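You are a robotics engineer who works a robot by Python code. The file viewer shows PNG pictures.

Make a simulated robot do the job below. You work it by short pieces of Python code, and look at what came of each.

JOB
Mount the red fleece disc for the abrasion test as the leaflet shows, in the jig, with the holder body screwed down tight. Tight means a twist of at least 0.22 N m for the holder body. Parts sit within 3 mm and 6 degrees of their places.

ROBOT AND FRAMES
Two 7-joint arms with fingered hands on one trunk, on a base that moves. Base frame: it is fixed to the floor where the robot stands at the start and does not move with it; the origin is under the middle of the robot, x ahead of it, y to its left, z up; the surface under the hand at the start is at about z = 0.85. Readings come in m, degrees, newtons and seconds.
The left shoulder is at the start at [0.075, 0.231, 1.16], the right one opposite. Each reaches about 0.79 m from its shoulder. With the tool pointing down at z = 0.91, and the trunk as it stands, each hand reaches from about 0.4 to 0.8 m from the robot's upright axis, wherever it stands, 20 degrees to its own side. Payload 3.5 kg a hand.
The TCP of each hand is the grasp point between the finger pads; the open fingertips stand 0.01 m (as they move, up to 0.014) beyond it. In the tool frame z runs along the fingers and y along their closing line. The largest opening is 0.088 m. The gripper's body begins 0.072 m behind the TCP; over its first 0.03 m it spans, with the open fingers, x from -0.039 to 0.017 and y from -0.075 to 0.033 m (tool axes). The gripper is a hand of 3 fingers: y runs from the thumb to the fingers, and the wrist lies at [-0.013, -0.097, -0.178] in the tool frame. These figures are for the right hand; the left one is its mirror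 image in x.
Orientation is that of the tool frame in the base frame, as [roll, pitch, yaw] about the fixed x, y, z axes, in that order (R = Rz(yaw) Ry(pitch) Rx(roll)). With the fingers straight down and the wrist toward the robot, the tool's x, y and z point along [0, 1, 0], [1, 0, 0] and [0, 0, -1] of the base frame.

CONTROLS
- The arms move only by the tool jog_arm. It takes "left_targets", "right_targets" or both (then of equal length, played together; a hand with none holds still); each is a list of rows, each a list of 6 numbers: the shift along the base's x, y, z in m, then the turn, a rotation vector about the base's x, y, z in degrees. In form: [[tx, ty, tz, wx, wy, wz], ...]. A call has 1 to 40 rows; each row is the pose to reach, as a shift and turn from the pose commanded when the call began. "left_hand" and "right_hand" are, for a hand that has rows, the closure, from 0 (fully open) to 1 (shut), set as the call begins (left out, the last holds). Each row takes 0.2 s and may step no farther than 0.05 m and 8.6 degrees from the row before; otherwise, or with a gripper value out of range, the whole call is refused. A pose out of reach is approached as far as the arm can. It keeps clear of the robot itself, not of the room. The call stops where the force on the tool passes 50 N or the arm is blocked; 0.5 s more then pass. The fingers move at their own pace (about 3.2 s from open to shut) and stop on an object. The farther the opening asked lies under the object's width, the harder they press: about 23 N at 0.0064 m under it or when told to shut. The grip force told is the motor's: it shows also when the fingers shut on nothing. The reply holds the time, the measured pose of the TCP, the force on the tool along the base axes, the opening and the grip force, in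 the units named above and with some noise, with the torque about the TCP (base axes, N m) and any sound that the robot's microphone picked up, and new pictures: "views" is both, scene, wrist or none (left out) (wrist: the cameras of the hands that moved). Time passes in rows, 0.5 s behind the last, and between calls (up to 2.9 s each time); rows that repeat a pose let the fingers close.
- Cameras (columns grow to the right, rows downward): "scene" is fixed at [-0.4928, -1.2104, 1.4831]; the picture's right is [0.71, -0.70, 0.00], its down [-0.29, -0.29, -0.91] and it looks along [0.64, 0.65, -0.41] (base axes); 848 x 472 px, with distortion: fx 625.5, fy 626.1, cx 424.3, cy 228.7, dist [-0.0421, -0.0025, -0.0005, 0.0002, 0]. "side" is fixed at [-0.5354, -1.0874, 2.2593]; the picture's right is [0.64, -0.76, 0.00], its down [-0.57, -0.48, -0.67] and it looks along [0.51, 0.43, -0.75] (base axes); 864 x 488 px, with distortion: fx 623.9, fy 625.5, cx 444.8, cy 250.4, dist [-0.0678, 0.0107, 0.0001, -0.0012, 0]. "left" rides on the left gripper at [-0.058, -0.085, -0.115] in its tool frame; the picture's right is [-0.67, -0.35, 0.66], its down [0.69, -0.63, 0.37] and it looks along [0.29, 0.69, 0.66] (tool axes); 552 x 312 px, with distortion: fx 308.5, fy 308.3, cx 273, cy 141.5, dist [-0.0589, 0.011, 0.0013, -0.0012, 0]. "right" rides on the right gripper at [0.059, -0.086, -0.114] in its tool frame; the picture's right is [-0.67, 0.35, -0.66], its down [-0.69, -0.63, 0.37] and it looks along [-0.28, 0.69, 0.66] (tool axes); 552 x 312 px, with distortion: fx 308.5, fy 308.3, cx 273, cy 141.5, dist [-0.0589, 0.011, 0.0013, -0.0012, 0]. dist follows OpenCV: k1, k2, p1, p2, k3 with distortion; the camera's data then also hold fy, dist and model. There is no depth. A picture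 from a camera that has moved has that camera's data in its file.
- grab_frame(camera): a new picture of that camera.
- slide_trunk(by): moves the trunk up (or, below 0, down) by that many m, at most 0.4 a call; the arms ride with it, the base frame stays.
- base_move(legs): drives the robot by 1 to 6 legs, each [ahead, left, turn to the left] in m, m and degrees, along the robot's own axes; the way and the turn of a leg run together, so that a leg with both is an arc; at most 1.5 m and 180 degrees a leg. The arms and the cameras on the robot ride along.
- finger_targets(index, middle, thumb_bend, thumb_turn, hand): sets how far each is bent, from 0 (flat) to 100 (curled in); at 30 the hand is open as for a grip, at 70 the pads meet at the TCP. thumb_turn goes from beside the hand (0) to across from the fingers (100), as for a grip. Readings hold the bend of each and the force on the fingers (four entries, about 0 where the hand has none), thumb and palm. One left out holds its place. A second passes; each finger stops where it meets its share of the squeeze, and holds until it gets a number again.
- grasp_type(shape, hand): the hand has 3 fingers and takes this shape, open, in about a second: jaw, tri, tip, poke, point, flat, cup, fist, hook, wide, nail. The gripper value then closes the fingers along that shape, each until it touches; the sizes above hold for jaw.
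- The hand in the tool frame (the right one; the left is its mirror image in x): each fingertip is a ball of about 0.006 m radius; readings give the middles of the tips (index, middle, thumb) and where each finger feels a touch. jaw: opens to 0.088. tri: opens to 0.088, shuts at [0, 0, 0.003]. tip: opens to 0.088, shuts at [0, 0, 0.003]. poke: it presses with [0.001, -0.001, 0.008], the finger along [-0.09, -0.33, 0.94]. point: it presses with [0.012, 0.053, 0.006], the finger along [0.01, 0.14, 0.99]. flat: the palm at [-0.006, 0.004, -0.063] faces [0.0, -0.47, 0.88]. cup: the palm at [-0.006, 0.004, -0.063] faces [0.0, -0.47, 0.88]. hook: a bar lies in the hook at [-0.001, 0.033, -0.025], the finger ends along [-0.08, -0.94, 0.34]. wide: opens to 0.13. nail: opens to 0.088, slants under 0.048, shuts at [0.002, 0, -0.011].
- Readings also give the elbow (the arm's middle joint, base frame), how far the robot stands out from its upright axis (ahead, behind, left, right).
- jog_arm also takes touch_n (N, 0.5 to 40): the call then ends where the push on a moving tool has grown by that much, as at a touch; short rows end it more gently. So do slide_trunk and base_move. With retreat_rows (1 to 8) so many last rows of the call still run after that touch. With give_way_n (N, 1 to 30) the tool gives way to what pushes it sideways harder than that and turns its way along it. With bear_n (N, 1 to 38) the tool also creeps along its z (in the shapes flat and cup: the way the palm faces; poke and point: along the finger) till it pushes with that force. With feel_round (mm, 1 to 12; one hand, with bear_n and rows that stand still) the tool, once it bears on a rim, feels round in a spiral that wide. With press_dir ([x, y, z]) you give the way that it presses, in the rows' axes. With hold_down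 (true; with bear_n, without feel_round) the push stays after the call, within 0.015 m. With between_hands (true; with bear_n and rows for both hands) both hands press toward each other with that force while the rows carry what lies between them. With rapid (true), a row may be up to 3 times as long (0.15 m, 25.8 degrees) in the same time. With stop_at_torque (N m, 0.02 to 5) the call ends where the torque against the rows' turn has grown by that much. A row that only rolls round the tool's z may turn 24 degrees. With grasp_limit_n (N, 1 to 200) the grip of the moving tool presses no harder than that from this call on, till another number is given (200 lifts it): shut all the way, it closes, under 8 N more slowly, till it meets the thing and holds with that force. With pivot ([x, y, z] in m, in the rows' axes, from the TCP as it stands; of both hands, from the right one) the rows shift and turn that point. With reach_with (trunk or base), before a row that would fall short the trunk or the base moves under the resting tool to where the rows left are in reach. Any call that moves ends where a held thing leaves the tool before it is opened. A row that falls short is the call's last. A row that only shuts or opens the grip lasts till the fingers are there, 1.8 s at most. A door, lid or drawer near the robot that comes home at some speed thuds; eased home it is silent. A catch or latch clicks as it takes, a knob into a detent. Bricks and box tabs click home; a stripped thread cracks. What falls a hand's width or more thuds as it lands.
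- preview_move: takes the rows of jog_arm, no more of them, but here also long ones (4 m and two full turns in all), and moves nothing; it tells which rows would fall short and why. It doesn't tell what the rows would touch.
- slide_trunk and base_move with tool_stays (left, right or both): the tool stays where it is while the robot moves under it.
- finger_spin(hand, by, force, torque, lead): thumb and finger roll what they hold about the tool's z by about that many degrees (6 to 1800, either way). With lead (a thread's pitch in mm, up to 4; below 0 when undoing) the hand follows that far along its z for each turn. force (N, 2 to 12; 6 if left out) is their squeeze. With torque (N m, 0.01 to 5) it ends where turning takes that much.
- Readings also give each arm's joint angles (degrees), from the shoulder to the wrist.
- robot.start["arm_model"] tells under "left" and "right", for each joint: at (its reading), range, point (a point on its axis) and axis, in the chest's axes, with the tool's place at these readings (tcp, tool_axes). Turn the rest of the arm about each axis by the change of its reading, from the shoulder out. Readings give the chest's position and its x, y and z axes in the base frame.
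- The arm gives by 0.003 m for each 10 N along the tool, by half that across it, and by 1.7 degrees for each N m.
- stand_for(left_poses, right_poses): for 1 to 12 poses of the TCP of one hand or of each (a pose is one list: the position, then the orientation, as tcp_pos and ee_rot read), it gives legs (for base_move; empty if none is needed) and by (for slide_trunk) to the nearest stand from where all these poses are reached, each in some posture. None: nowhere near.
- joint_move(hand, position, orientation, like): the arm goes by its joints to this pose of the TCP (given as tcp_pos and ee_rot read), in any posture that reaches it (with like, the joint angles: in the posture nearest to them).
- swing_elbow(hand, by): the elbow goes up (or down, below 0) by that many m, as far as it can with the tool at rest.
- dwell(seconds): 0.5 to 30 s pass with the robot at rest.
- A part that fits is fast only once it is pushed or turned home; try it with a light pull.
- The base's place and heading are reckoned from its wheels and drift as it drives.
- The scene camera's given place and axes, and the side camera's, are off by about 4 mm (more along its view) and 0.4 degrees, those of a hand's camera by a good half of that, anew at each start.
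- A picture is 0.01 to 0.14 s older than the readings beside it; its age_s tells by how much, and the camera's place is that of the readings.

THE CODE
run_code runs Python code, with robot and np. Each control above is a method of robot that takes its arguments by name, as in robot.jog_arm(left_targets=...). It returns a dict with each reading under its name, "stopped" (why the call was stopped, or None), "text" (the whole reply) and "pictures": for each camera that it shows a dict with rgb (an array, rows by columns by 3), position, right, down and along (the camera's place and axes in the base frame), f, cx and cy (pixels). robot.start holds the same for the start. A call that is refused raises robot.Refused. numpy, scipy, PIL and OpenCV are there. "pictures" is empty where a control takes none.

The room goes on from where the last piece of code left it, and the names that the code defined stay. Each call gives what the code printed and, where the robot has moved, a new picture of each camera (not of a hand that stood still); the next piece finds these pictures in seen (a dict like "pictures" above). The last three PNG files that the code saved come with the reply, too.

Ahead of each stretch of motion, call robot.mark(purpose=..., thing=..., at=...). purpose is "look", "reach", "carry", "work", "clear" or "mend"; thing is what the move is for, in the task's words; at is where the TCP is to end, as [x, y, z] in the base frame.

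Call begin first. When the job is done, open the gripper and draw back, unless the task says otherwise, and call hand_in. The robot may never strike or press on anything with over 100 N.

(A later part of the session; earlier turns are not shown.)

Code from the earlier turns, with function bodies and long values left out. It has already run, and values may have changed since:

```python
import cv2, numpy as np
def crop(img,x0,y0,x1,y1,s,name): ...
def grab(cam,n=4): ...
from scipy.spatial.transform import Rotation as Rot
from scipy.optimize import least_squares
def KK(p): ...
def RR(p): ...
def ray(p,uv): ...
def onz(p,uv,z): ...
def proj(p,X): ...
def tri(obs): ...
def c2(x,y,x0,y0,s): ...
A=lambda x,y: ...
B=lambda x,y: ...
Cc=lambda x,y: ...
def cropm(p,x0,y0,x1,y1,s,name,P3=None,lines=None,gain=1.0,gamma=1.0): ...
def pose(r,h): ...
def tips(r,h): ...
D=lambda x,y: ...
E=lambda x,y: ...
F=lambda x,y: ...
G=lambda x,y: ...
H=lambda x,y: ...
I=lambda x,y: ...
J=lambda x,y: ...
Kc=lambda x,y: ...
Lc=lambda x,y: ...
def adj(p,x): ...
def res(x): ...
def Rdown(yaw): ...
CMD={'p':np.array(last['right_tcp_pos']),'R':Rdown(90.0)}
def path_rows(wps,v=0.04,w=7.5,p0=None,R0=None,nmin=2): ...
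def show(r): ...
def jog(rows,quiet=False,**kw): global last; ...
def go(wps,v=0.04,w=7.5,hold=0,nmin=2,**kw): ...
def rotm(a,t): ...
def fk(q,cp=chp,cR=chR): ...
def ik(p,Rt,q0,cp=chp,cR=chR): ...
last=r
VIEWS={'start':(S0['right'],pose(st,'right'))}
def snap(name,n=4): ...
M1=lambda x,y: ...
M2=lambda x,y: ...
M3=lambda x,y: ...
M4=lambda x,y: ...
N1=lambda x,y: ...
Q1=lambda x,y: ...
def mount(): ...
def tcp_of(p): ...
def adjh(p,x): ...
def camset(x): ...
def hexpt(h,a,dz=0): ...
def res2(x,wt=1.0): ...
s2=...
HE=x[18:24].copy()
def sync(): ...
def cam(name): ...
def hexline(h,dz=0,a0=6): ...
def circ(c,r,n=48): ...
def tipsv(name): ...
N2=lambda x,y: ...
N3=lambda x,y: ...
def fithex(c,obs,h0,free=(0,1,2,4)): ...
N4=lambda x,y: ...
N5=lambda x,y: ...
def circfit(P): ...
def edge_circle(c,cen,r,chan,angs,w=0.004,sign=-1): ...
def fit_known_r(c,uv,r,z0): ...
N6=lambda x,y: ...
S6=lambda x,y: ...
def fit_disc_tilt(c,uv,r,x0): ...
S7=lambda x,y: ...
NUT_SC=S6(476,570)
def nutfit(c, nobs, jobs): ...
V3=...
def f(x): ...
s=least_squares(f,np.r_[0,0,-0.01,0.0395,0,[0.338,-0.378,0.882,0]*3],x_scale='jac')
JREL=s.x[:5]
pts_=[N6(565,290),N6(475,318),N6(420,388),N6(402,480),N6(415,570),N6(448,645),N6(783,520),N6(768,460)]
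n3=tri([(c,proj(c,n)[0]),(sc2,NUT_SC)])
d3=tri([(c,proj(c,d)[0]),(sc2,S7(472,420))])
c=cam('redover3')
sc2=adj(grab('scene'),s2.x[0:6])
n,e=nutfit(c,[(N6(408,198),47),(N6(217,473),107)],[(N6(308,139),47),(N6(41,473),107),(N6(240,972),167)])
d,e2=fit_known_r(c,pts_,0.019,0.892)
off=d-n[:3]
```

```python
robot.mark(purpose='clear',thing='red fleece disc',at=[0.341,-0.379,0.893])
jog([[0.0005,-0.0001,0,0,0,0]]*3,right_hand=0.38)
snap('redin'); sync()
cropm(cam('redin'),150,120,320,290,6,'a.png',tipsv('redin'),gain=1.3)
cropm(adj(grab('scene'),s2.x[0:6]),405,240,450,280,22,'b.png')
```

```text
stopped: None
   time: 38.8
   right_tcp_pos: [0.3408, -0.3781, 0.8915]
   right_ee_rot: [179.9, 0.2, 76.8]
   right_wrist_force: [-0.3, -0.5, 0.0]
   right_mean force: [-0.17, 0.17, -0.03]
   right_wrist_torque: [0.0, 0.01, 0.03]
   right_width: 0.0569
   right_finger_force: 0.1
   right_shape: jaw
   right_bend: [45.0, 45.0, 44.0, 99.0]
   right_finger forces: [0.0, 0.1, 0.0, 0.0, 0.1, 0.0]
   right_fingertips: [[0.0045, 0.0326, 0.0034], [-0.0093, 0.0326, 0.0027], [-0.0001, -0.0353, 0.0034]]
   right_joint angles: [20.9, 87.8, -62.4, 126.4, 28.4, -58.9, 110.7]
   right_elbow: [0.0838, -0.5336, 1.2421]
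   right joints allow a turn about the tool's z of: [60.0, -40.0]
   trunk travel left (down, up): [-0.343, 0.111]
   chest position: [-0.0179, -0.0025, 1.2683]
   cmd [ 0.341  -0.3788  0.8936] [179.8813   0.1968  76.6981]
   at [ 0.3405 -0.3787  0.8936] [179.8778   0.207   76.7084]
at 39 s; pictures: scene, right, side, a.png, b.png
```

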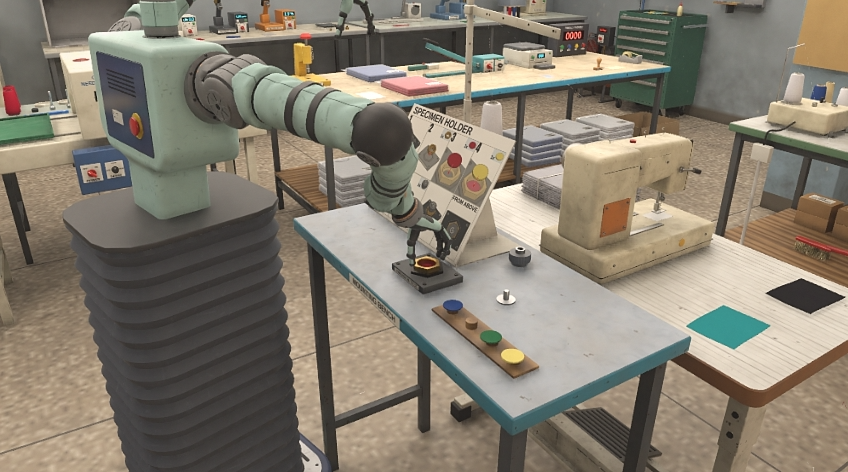

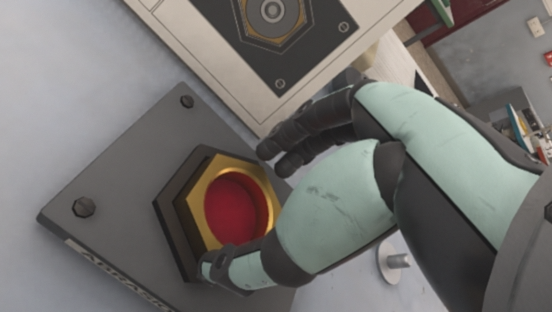

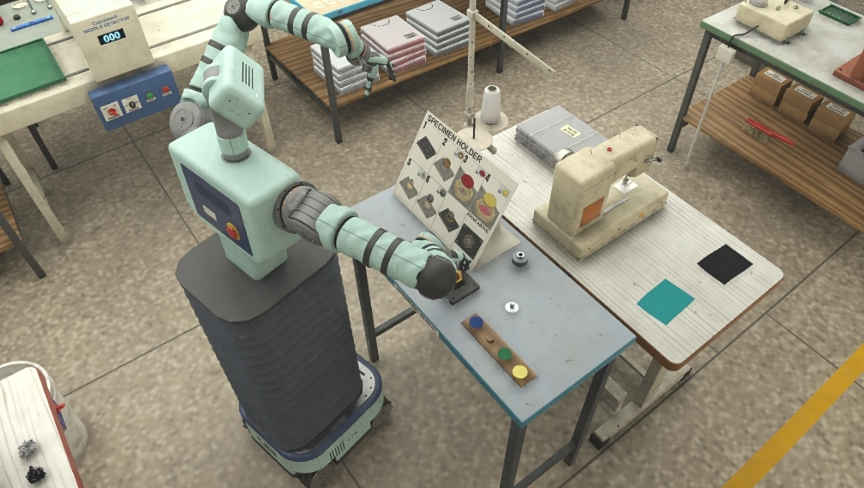

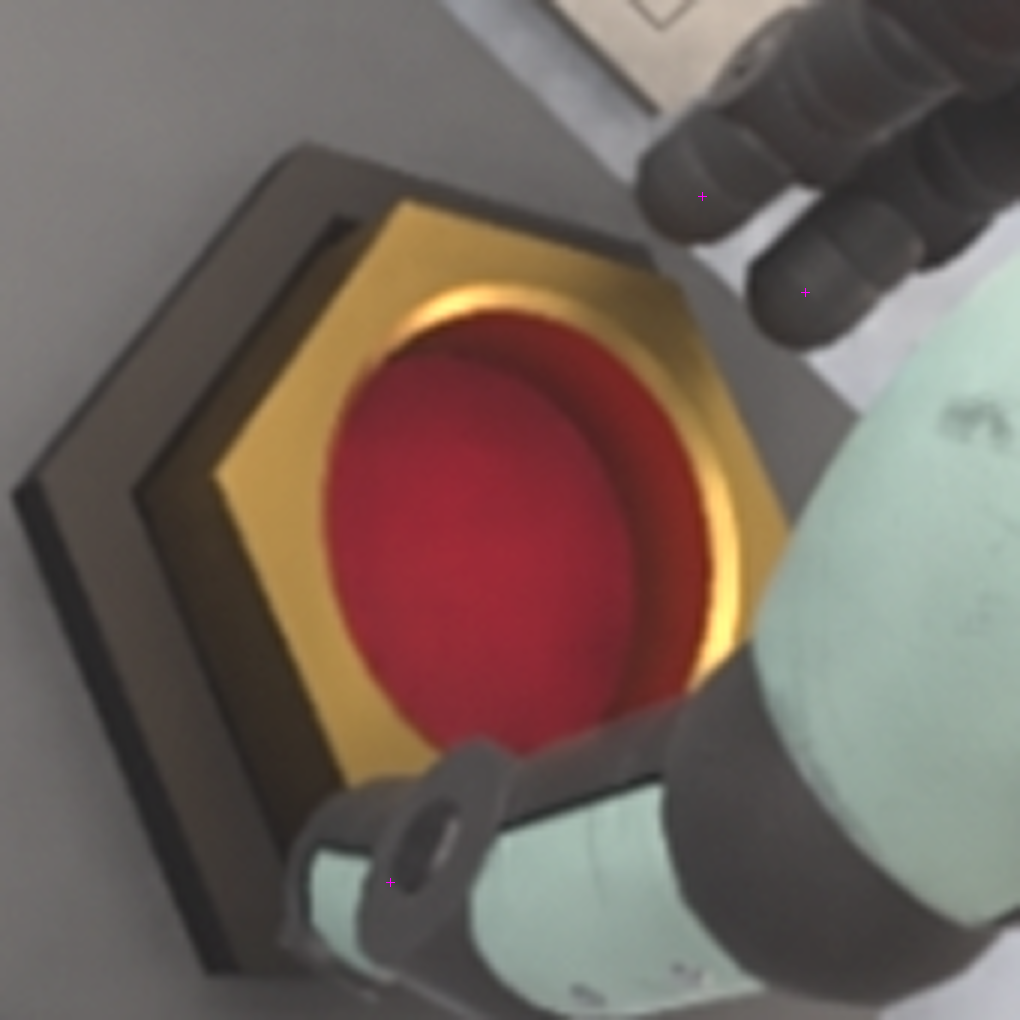

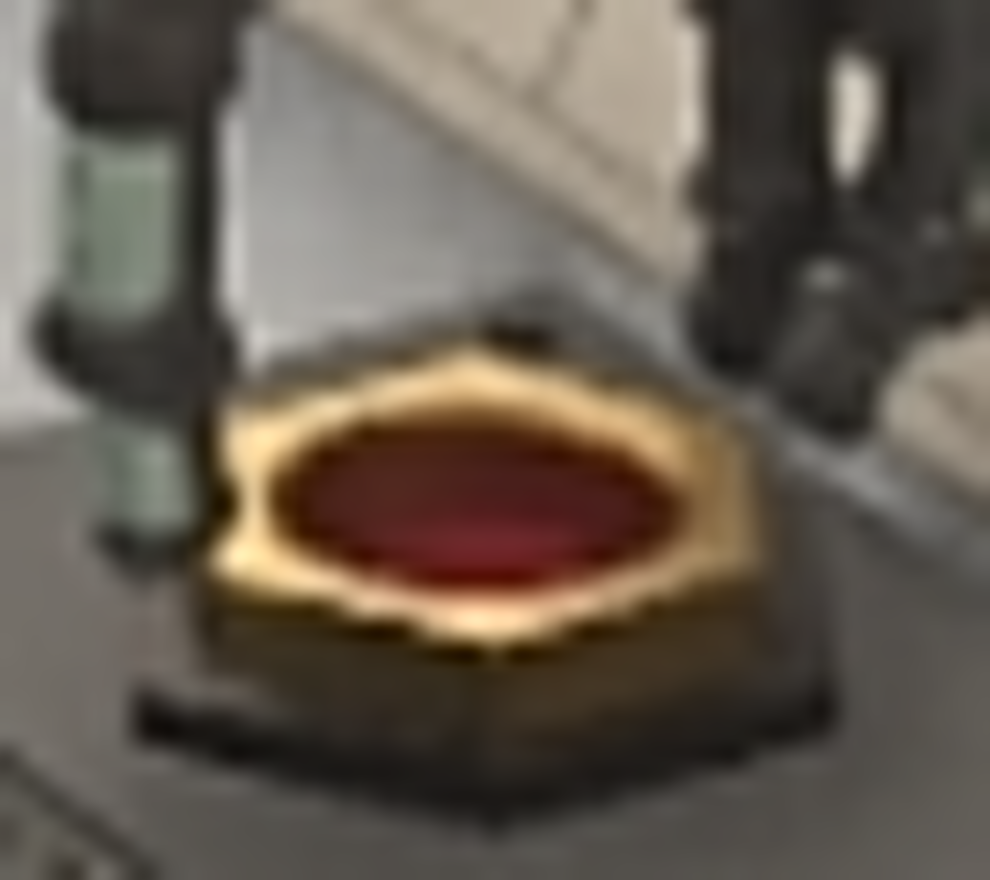

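```python
c=cam('redin')
n,e=nutfit(c,[(N6(406,198),47),(N6(214,474),107),(N6(678,284),-13)],[(N6(306,139),47),(N6(38,473),107),(N6(238,974),167)]); print(n,e)
dp=[N6(440,352),N6(520,377),N6(585,440),N6(625,520),N6(637,600),N6(628,680)]
print(fit_known_r(c,dp,0.019,0.873)[0]-n[:3])
cropm(c,170,140,300,270,8,'a.png',None,[circ(n[:3]-[0,0,0.012],0.019),circ(n[:3],0.0212)],gain=1.6)
for y in (55,65,77,90,100):
    wps=[([0.339,-0.382,0.912],77),([0.28,-0.54,0.925],(77+y)/2),([0.216,-0.703,0.905],y),([0.216,-0.703,0.875],y),([0.216,-0.702,0.90],y),([0.28,-0.54,0.925],(77+y)/2),([0.34,-0.378,0.905],77)]
    print(y,robot.preview_move(right_targets=path_rows(wps).tolist())['text'].split('\n')[0])
    cp=np.array(last['chest position']);cR=np.array(last['chest axes']).T
    q=np.array(last['right_joint angles'])
    for rw in path_rows(wps[:4]): q,e=ik(CMD['p']+rw[:3],Rot.from_rotvec(rw[3:],degrees=True)*CMD['R'],q,cp,cR)
    print(np.round(q),e)
```

```text
[ 0.3383 -0.3786  0.8849  0.2324] 0.325427646852802
[-0.0047  0.0044 -0.005 ]
55 every row is in reach
[-27.  95. -32.  81. -34.  -3. 154.] 0.0015725095326758448
65 every row is in reach
[-36.  86. -11.  76. -49.  11. 142.] 0.0005663312950939617
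77 every row is in reach
[-34.  81.  -6.  70. -44.  25. 115.] 0.00027088050454288933
90 every row is in reach
[-27.  82. -15.  62. -31.  38.  87.] 0.00045047767264984567
100 every row is in reach
[-32.  95. -26.  85. -89.  -6. 172.] 64.4000448601274
at 39 s; pictures: scene, side, a.png
```

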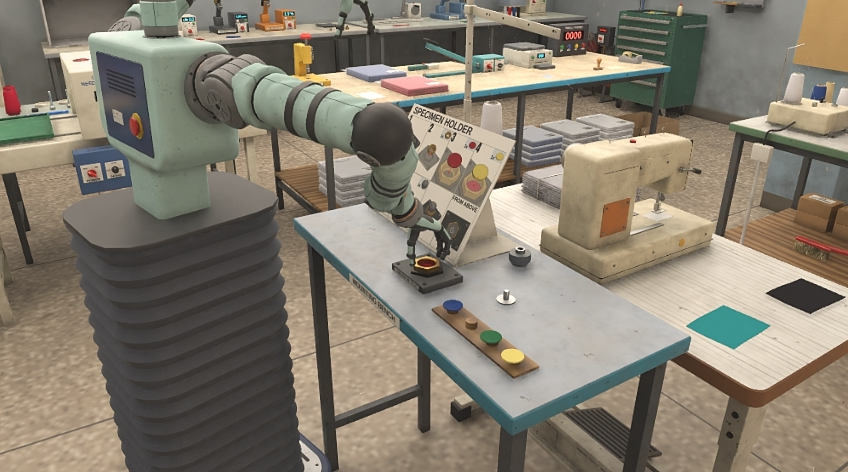

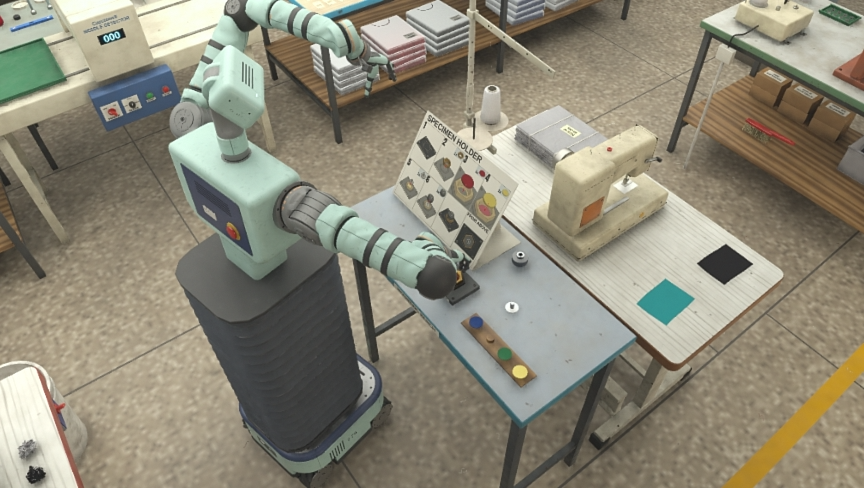

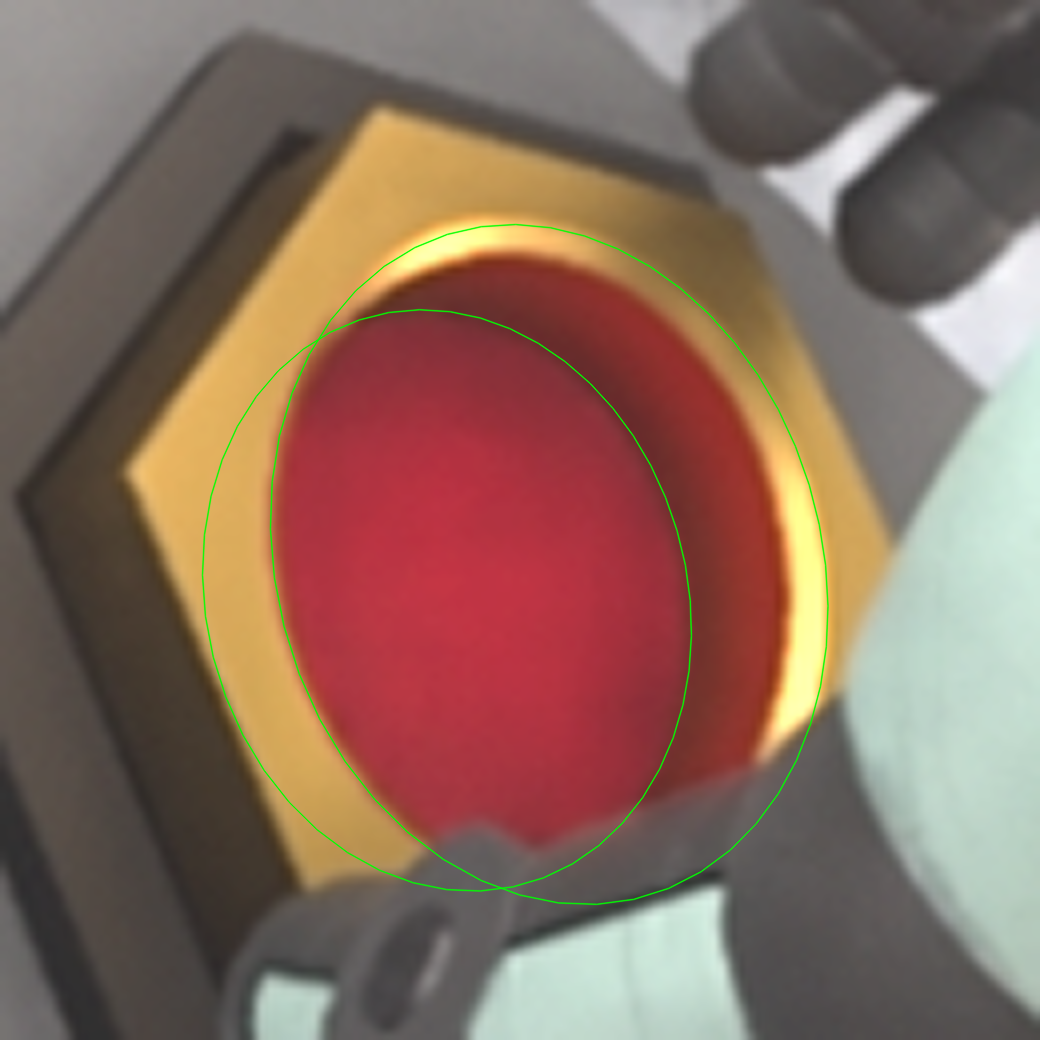

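```python
REL_RED=dict(tcp=CMD['p'].copy())
sync()
robot.mark(purpose='reach',thing='yellow foam disc',at=[0.216,-0.704,0.876])
go([([0.339,-0.382,0.912],77),([0.28,-0.54,0.925],72),([0.2165,-0.7035,0.898],68)],right_hand=0.34,hold=1)
snap('overyel'); sync()
c=cam('overyel'); im=c['rgb'].astype(float)
uv,g=edge_circle(c,[0.2155,-0.704,0.875],0.019,im[...,1]-im[...,2]*0.5,np.arange(-80,200,10),w=0.005)
YD,e=fit_known_r(c,uv,0.019,0.875); print(YD,e)
cropm(c,150,120,320,290,6,'a.png',np.r_[tipsv('overyel'),onz(c,uv,YD[2])],[circ(YD,0.019)])
sc2=adj(grab('scene'),s2.x[0:6])
cropm(sc2,475,310,555,380,13,'b.png',tipsv('overyel'),[circ(YD,0.019)])
```

```text
at [ 0.3405 -0.3787  0.8936] [179.8778   0.207   76.7084]
stopped: None
   time: 42.8
   right_tcp_pos: [0.2149, -0.7022, 0.8969]
   right_ee_rot: [-179.7, -0.4, 68.5]
   right_wrist_force: [0.8, 0.4, 0.4]
   right_wrist_torque: [0.03, 0.03, -0.01]
   right_width: 0.0606
   right_finger_force: 0.1
   right_shape: jaw
   right_bend: [43.0, 44.0, 42.0, 99.0]
   right_finger forces: [0.0, 0.0, 0.1, 0.0, 0.1, 0.1]
   right_fingertips: [[0.0055, 0.0349, 0.0048], [-0.0097, 0.0349, 0.0028], [-0.0003, -0.0357, 0.0026]]
   right_joint angles: [-35.0, 61.9, 24.8, 78.1, 96.4, -44.7, -7.5]
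   right_elbow: [-0.0916, -0.5013, 1.1631]
   right joints allow a turn about the tool's z of: [10.0, -60.0]
   trunk travel left (down, up): [-0.343, 0.111]
   chest position: [-0.0178, -0.0037, 1.2684]
   cmd [ 0.2165 -0.7035  0.898 ] [180.   0.  68.]
   at [ 0.2161 -0.7035  0.8961] [-179.8139   -0.2311   68.3729]
[ 0.2141 -0.7046  0.8747] 0.24194066582256502
at 43 s; pictures: scene, right, side, a.png, b.png
```

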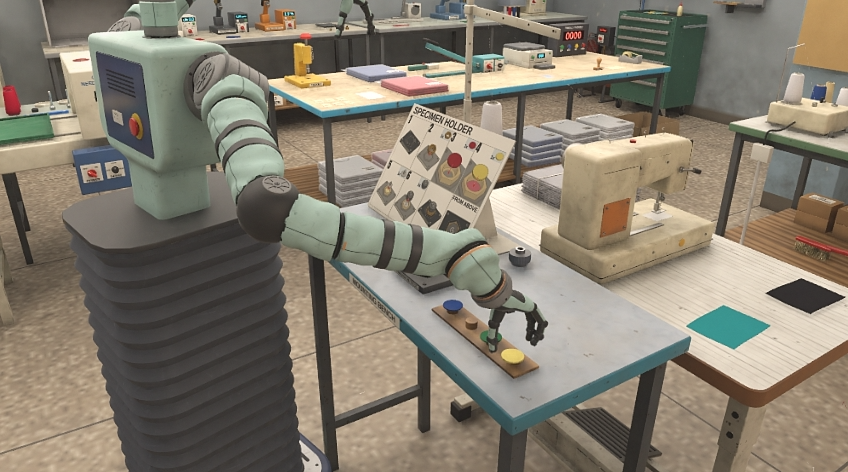

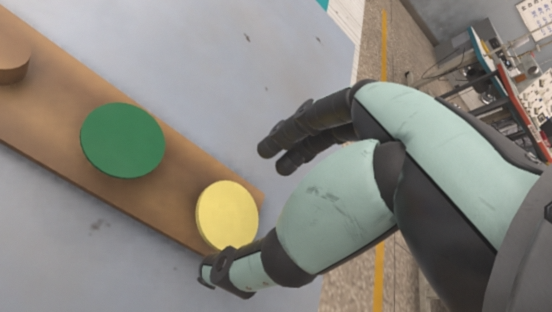

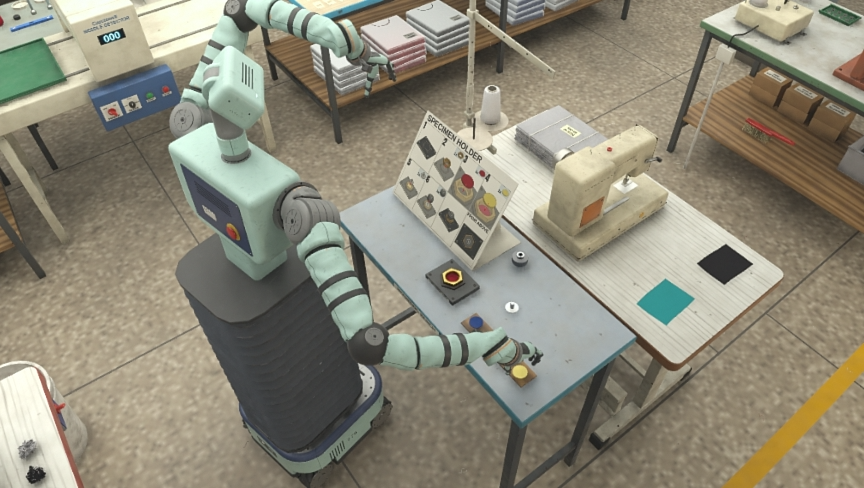

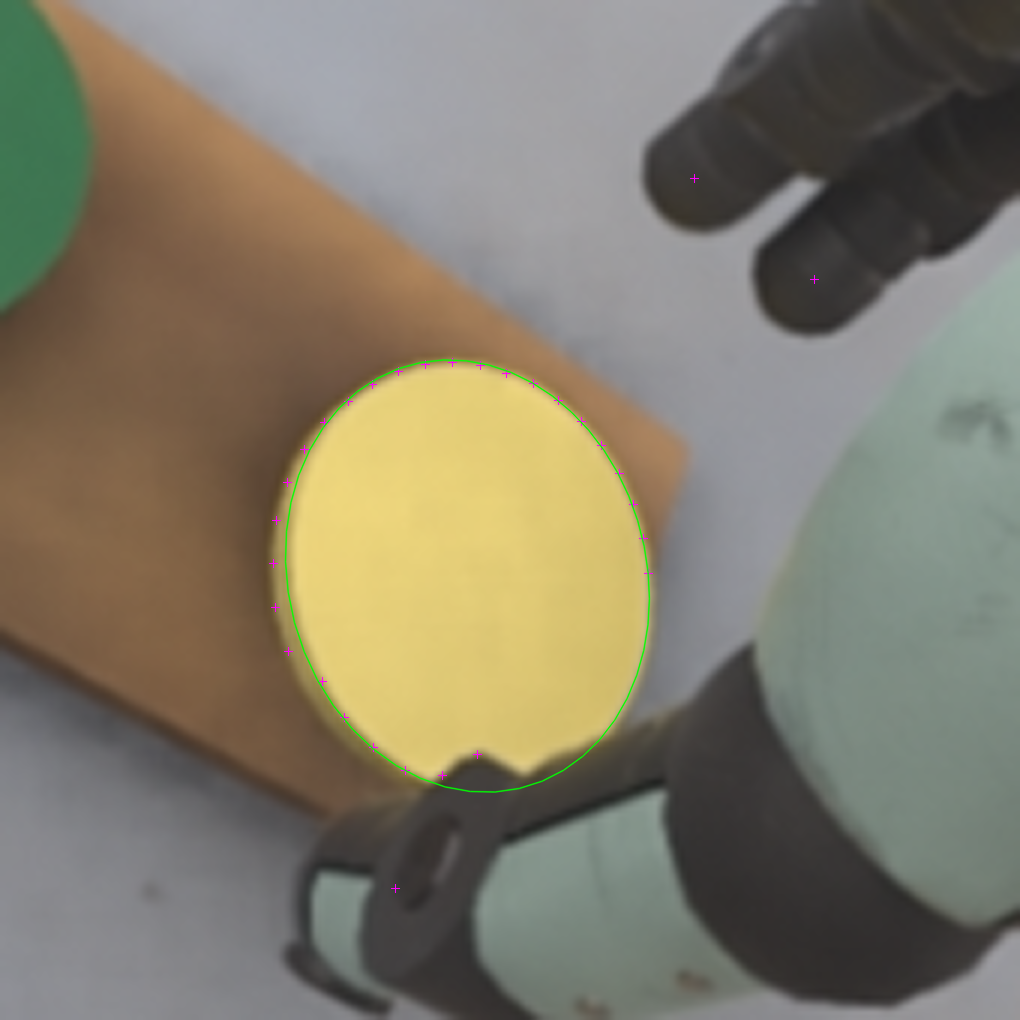

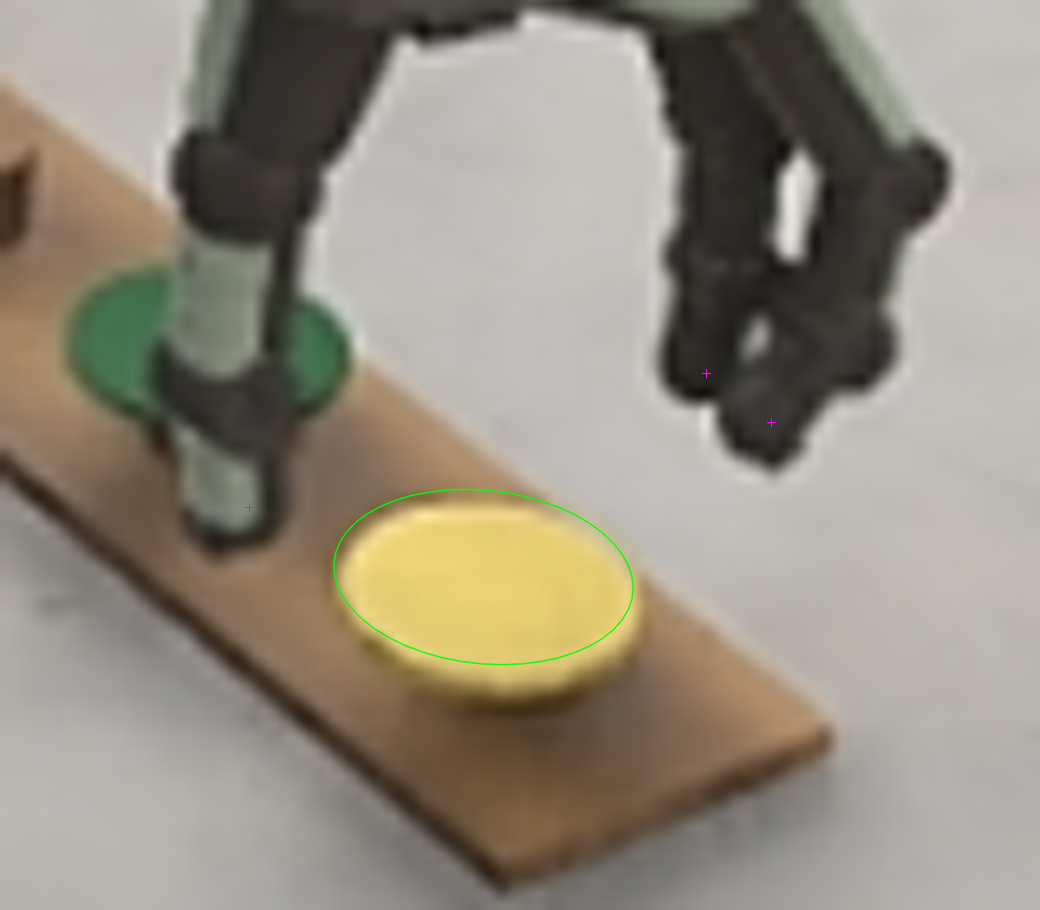

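```python
sync()
tg=YD+[0.002,-0.001,0.0]
robot.mark(purpose='reach',thing='yellow foam disc',at=tg.tolist())
go([(tg,68)],v=0.008,right_hand=0.41,hold=1)
snap('atyel'); tp=sync()
c=cam('atyel'); im=c['rgb'].astype(float)
uv,g=edge_circle(c,YD,0.019,im[...,2],np.arange(-50,180,10),w=0.004)
YD2,e=fit_known_r(c,uv,0.019,0.875); print(YD2,e,'disc-tcp',YD2-tp)
cropm(c,150,120,320,290,6,'a.png',np.r_[tipsv('atyel'),onz(c,uv,YD2[2])],[circ(YD2,0.019)])
sc2=adj(grab('scene'),s2.x[0:6])
cropm(sc2,475,310,555,380,13,'b.png',tipsv('atyel'),[circ(YD2,0.019)])
cropm(grab('side',6),432,258,474,298,22,'c.png',gain=1.3)
```

```text
at [ 0.2161 -0.7035  0.8961] [-179.8139   -0.2311   68.3729]
stopped: None
   time: 44.2
   right_tcp_pos: [0.2169, -0.7064, 0.8756]
   right_ee_rot: [179.8, -0.1, 67.9]
   right_wrist_force: [0.3, 0.1, 0.5]
   right_wrist_torque: [0.03, -0.01, 0.0]
   right_width: 0.053
   right_finger_force: 0.1
   right_shape: jaw
   right_bend: [46.0, 47.0, 46.0, 100.0]
   right_finger forces: [0.1, 0.0, 0.1, 0.1, 0.1, 0.1]
   right_fingertips: [[0.0058, 0.0322, 0.0044], [-0.0089, 0.0309, 0.0035], [-0.0006, -0.0307, 0.0027]]
   right_joint angles: [-31.8, 59.8, 22.6, 74.9, 95.2, -43.3, -10.2]
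   right_elbow: [-0.0835, -0.5007, 1.1512]
   right joints allow a turn about the tool's z of: [10.0, -60.0]
   trunk travel left (down, up): [-0.343, 0.111]
   chest position: [-0.0177, -0.0038, 1.2684]
   cmd [ 0.2161 -0.7056  0.8747] [-180.    0.   68.]
   at [ 0.2169 -0.7051  0.8748] [179.9812  -0.1204  67.9711]
[ 0.2148 -0.7042  0.8737] 0.1548058545921792 disc-tcp [-0.0021  0.001  -0.001 ]
at 44 s; pictures: scene, right, side, a.png, b.png, c.png
```

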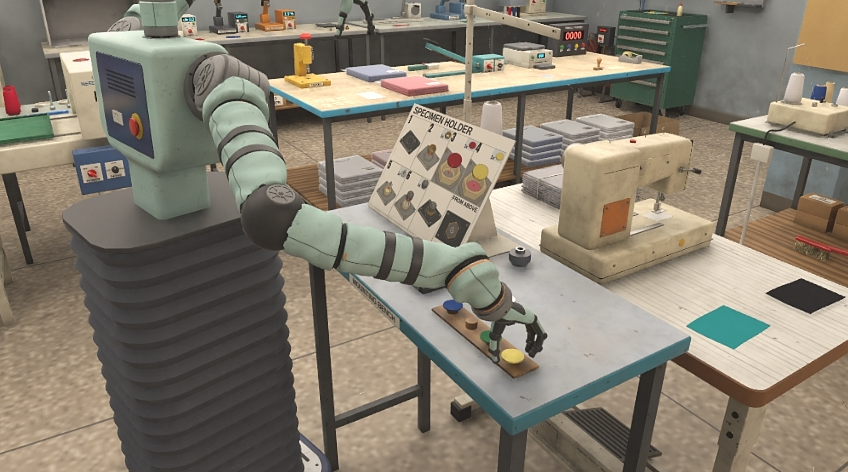

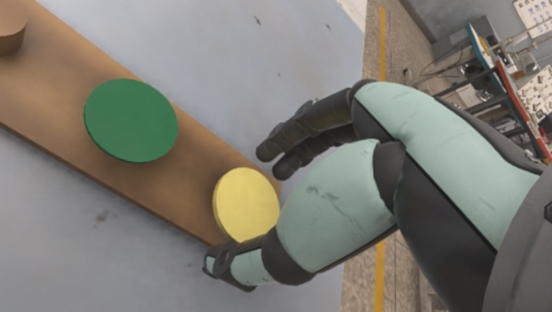

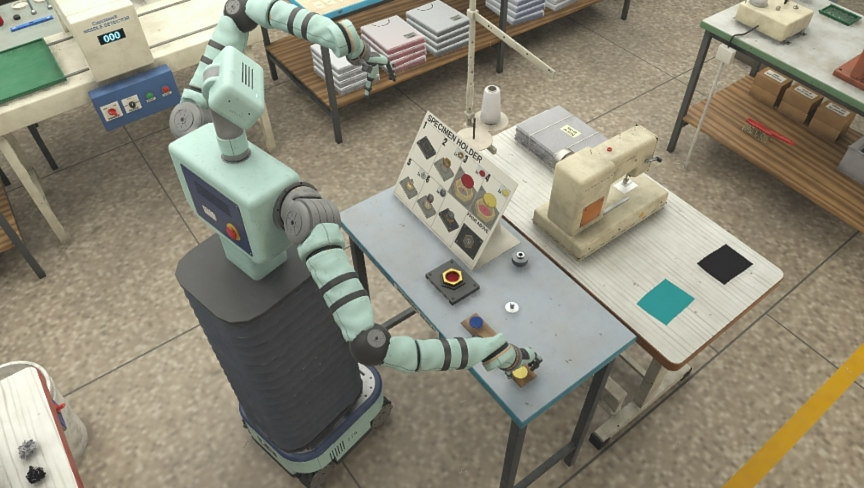

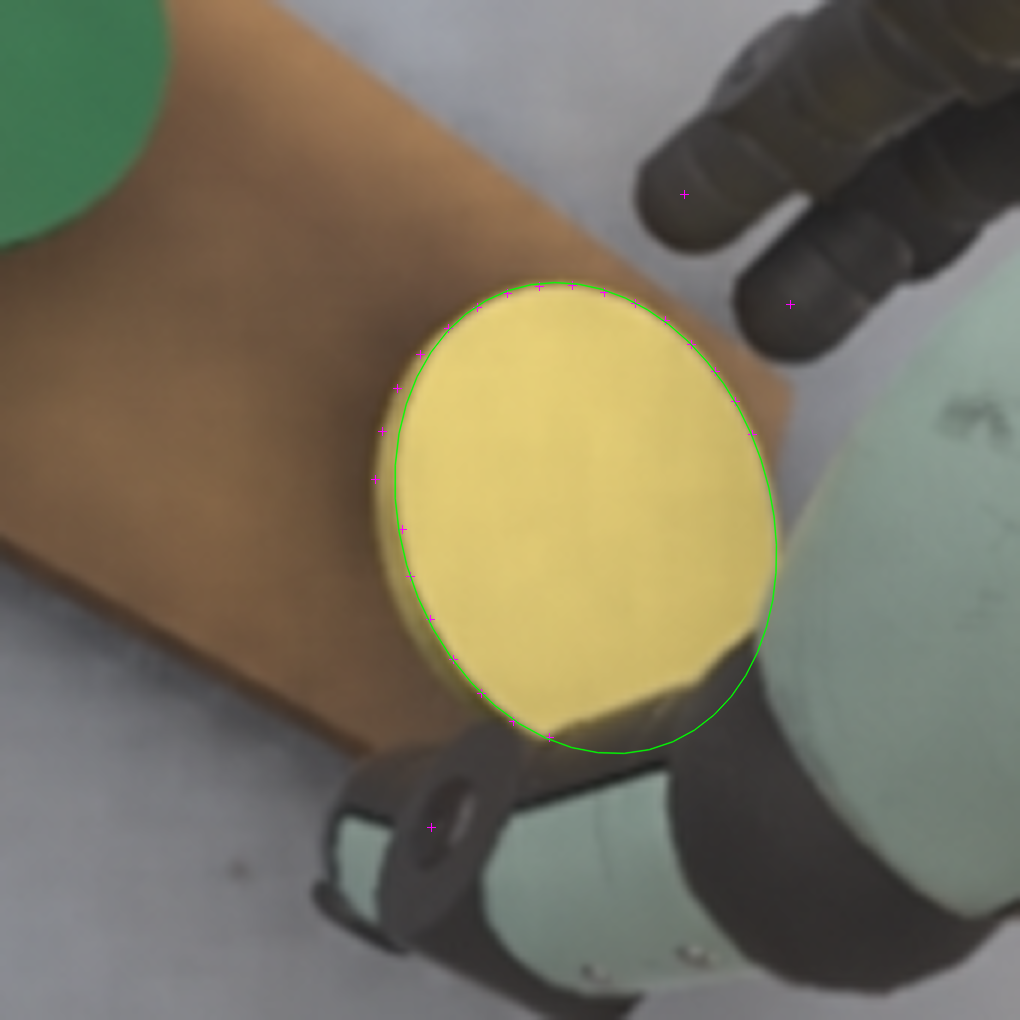

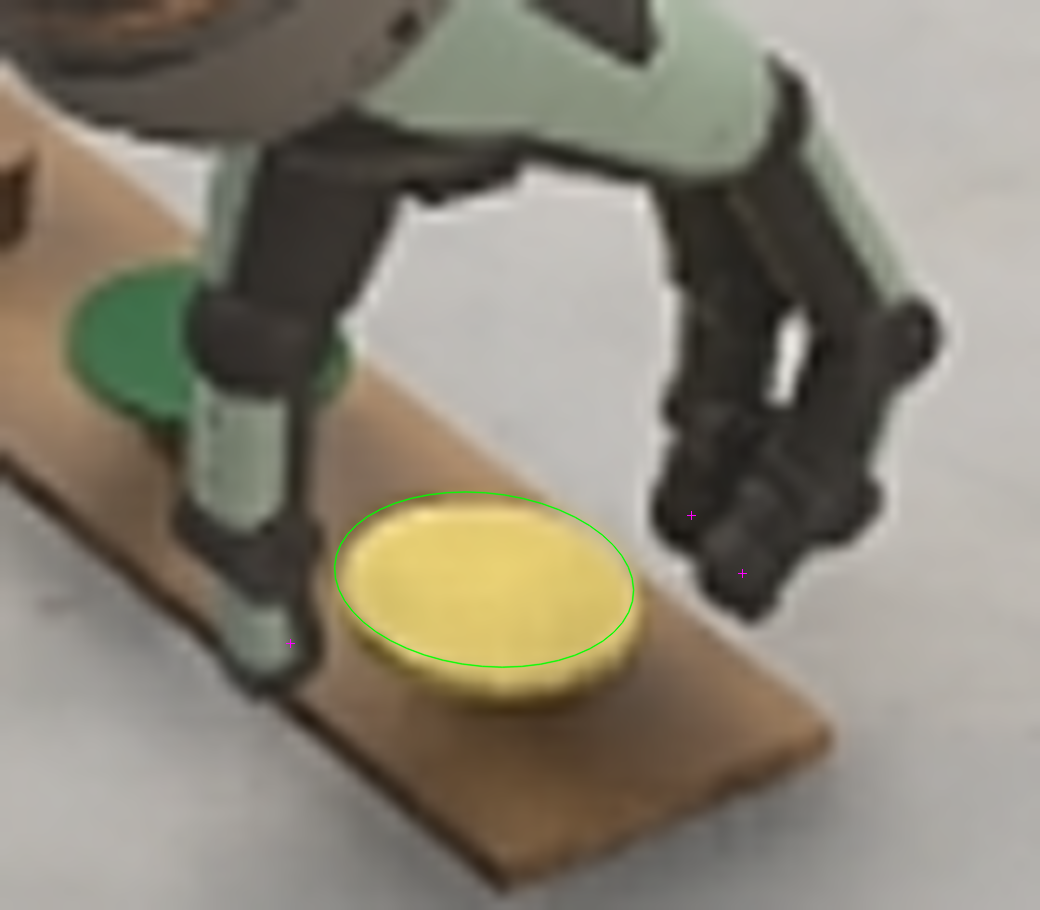

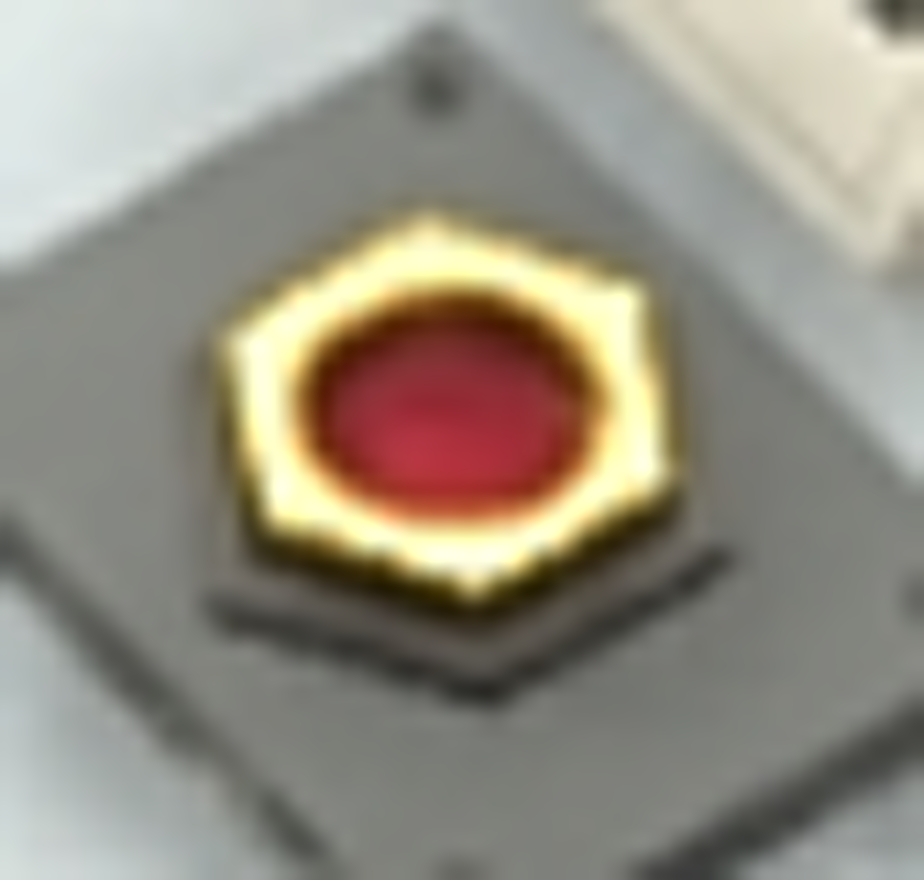

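```python
robot.mark(purpose='reach',thing='yellow foam disc',at=[0.217,-0.705,0.874])
jog([[0,0,-0.0008,0,0,0]]*4,right_hand=1.0,grasp_limit_n=3)
snap('gripyel'); tp=sync()
cropm(cam('gripyel'),150,120,320,290,6,'a.png',tipsv('gripyel'))
cropm(adj(grab('scene'),s2.x[0:6]),475,310,555,380,13,'b.png',tipsv('gripyel'))
tgt=np.array([0.341,-0.3785,0.901])
wps=[([tp[0],tp[1],0.898],68),([0.28,-0.54,0.922],72),([tgt[0]-0.002,tgt[1]-0.004,0.913],77),(tgt,77)]
print(robot.preview_move(right_targets=path_rows(wps,v=0.028).tolist())['text'])
```

```text
stopped: None
   time: 46.2
   right_tcp_pos: [0.2163, -0.7058, 0.875]
   right_ee_rot: [179.9, -0.1, 67.9]
   right_wrist_force: [0.8, -0.1, 0.2]
   right_mean force: [0.77, -0.5, 0.0]
   right_wrist_torque: [0.01, -0.01, -0.02]
   right_width: 0.0316
   right_finger_force: 3.3
   right_shape: jaw
   right_bend: [55.0, 58.0, 54.0, 100.0]
   right_finger forces: [2.3, 0.7, 0.0, 0.0, 2.5, 0.0]
   right_fingertips: [[0.0049, 0.0221, 0.0047], [-0.0093, 0.0202, 0.0029], [-0.0005, -0.0228, 0.0015]]
   right_touch: [[0.0049, 0.0173, 0.0037], [-0.0065, 0.0154, 0.0032], [-0.0007, -0.0186, 0.0017]]
   right_joint angles: [-31.8, 59.7, 22.6, 74.9, 95.1, -43.2, -10.3]
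   right_elbow: [-0.0859, -0.4979, 1.1485]
   right joints allow a turn about the tool's z of: [10.0, -60.0]
   trunk travel left (down, up): [-0.343, 0.111]
   chest position: [-0.0174, -0.004, 1.2684]
   cmd [ 0.2169 -0.7051  0.874 ] [179.9812  -0.1204  67.9711]
   at [ 0.2155 -0.7049  0.875 ] [179.9203  -0.0901  68.0271]
every row is in reach
right fingertips at the last pose, as now bent (base frame): [[0.364, -0.379, 0.896], [0.359, -0.392, 0.898], [0.319, -0.373, 0.898]]
at 46 s; pictures: scene, right, side, a.png, b.png
```

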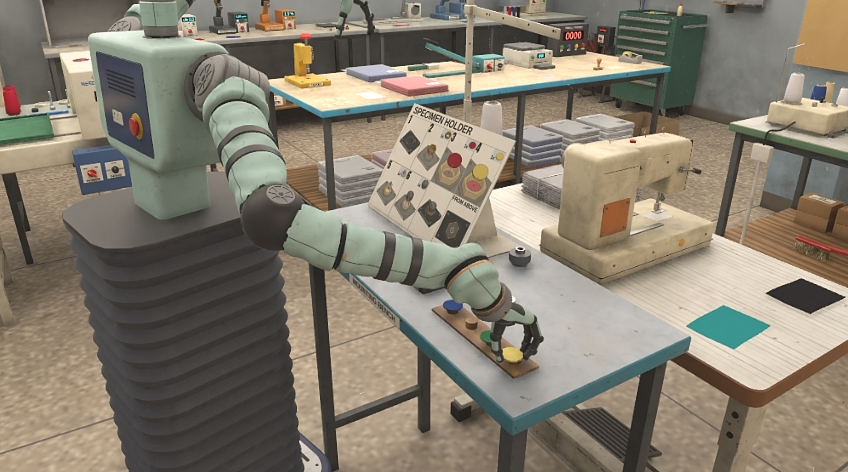

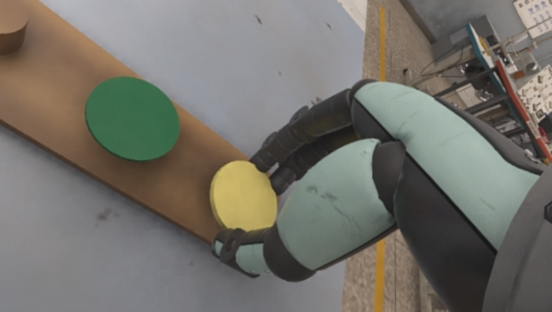

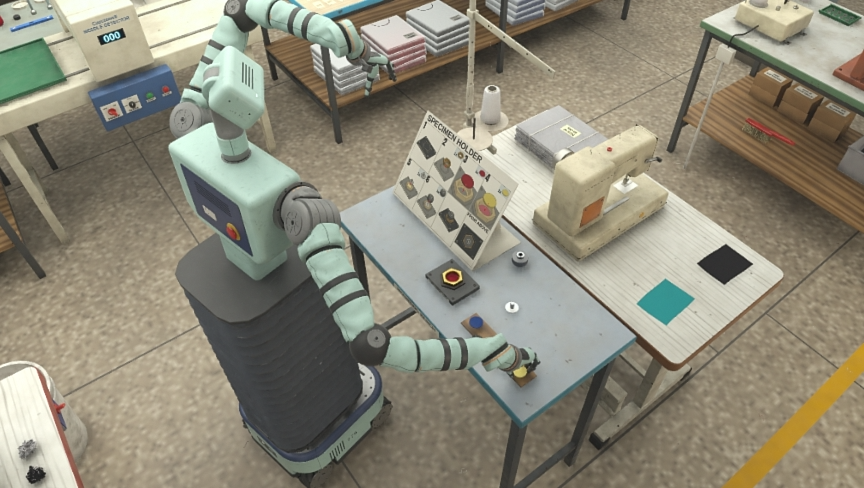

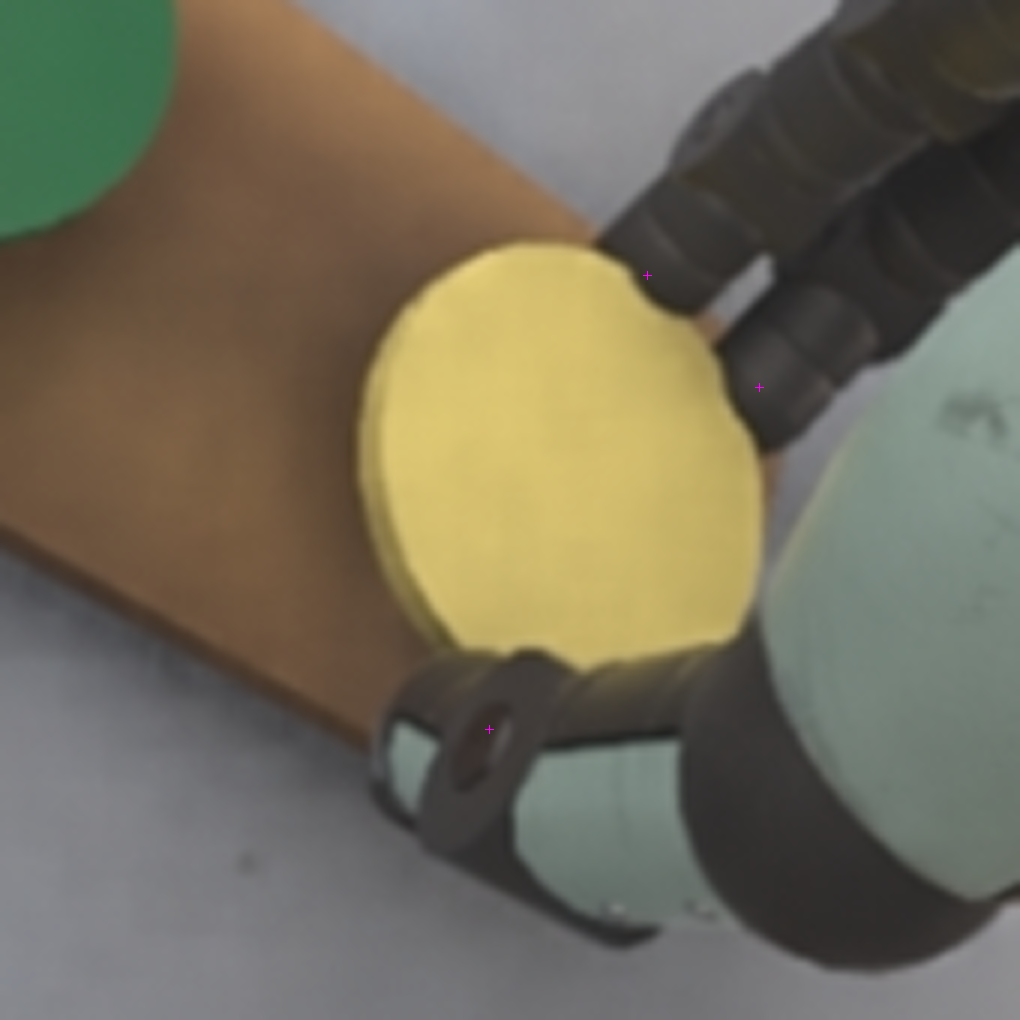

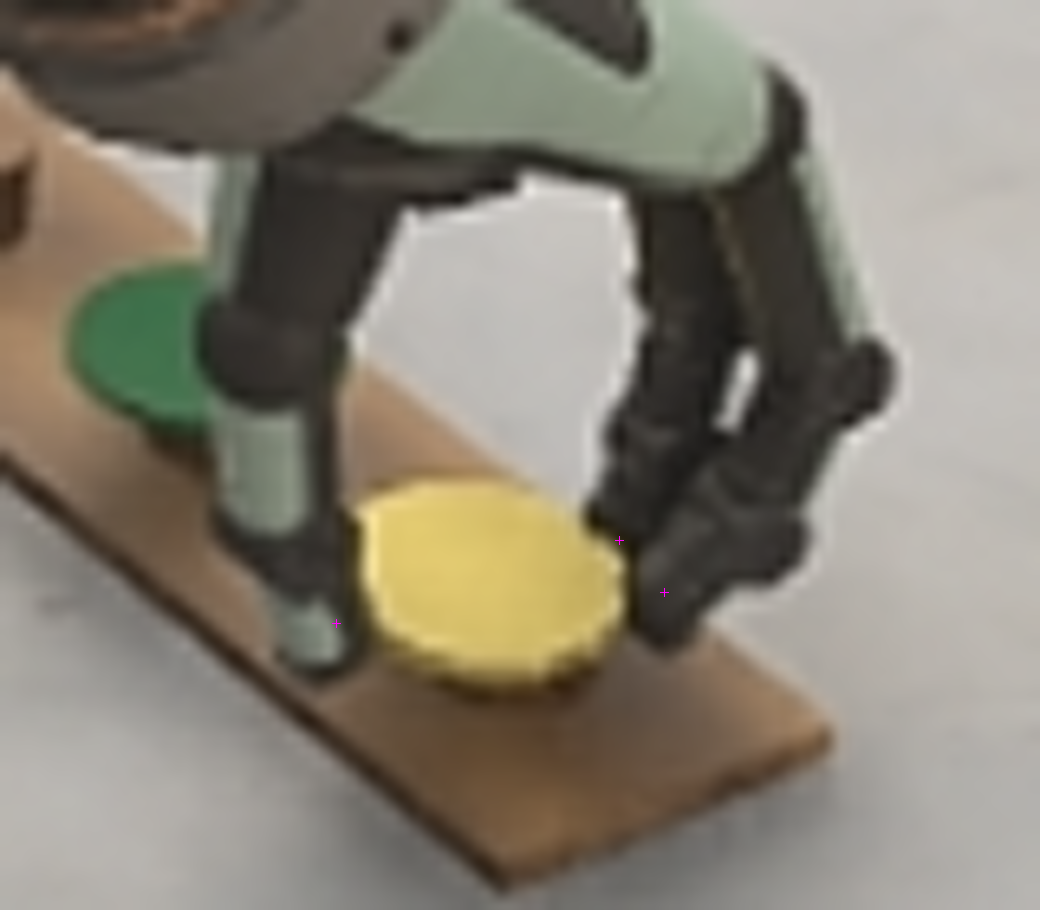

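```python
def disc_in_tool(name,x0t,angs,chanf,w=0.0025):
    c=cam(name); tp,tR=tcp_of(VIEWS[name][0]); im=c['rgb'].astype(float)
    uv,g=edge_circle(c,tp+tR@x0t,0.019,chanf(im),angs,w=w); return uv
c=cam('gripyel'); tp,tR=tcp_of(VIEWS['gripyel'][0])
yp=[N6(540,241),N6(470,258),N6(415,300),N6(388,370),N6(381,440),N6(392,515),N6(420,590),N6(455,640),N6(600,254),N6(755,455),N6(763,530),N6(752,600)]
d,e=fit_known_r(c,yp,0.019,0.875); print(tR.T@(d-tp),e)
x,e=fit_disc_tilt(c,yp,0.019,d); print(tR.T@(x[:3]-tp),x[3:],e)
tp0,tR0=tcp_of(VIEWS['redover3'][0]); d0,e=fit_known_r(cam('redover3'),pts_,0.019,0.893); print('red was',tR0.T@(d0-tp0))
p=grab('right'); cropm(adjh(p,HE),150,120,320,290,6,'a.png',None,[circ(d,0.019)])
```

```text
[ 0.0033 -0.0009  0.0002] 0.094815531256294
[ 0.0043 -0.0029 -0.0025] [1.9358 1.5039] 0.08187953138346064
red was [-0.0003 -0.0031 -0.0003]
at 46 s; pictures: a.png
```

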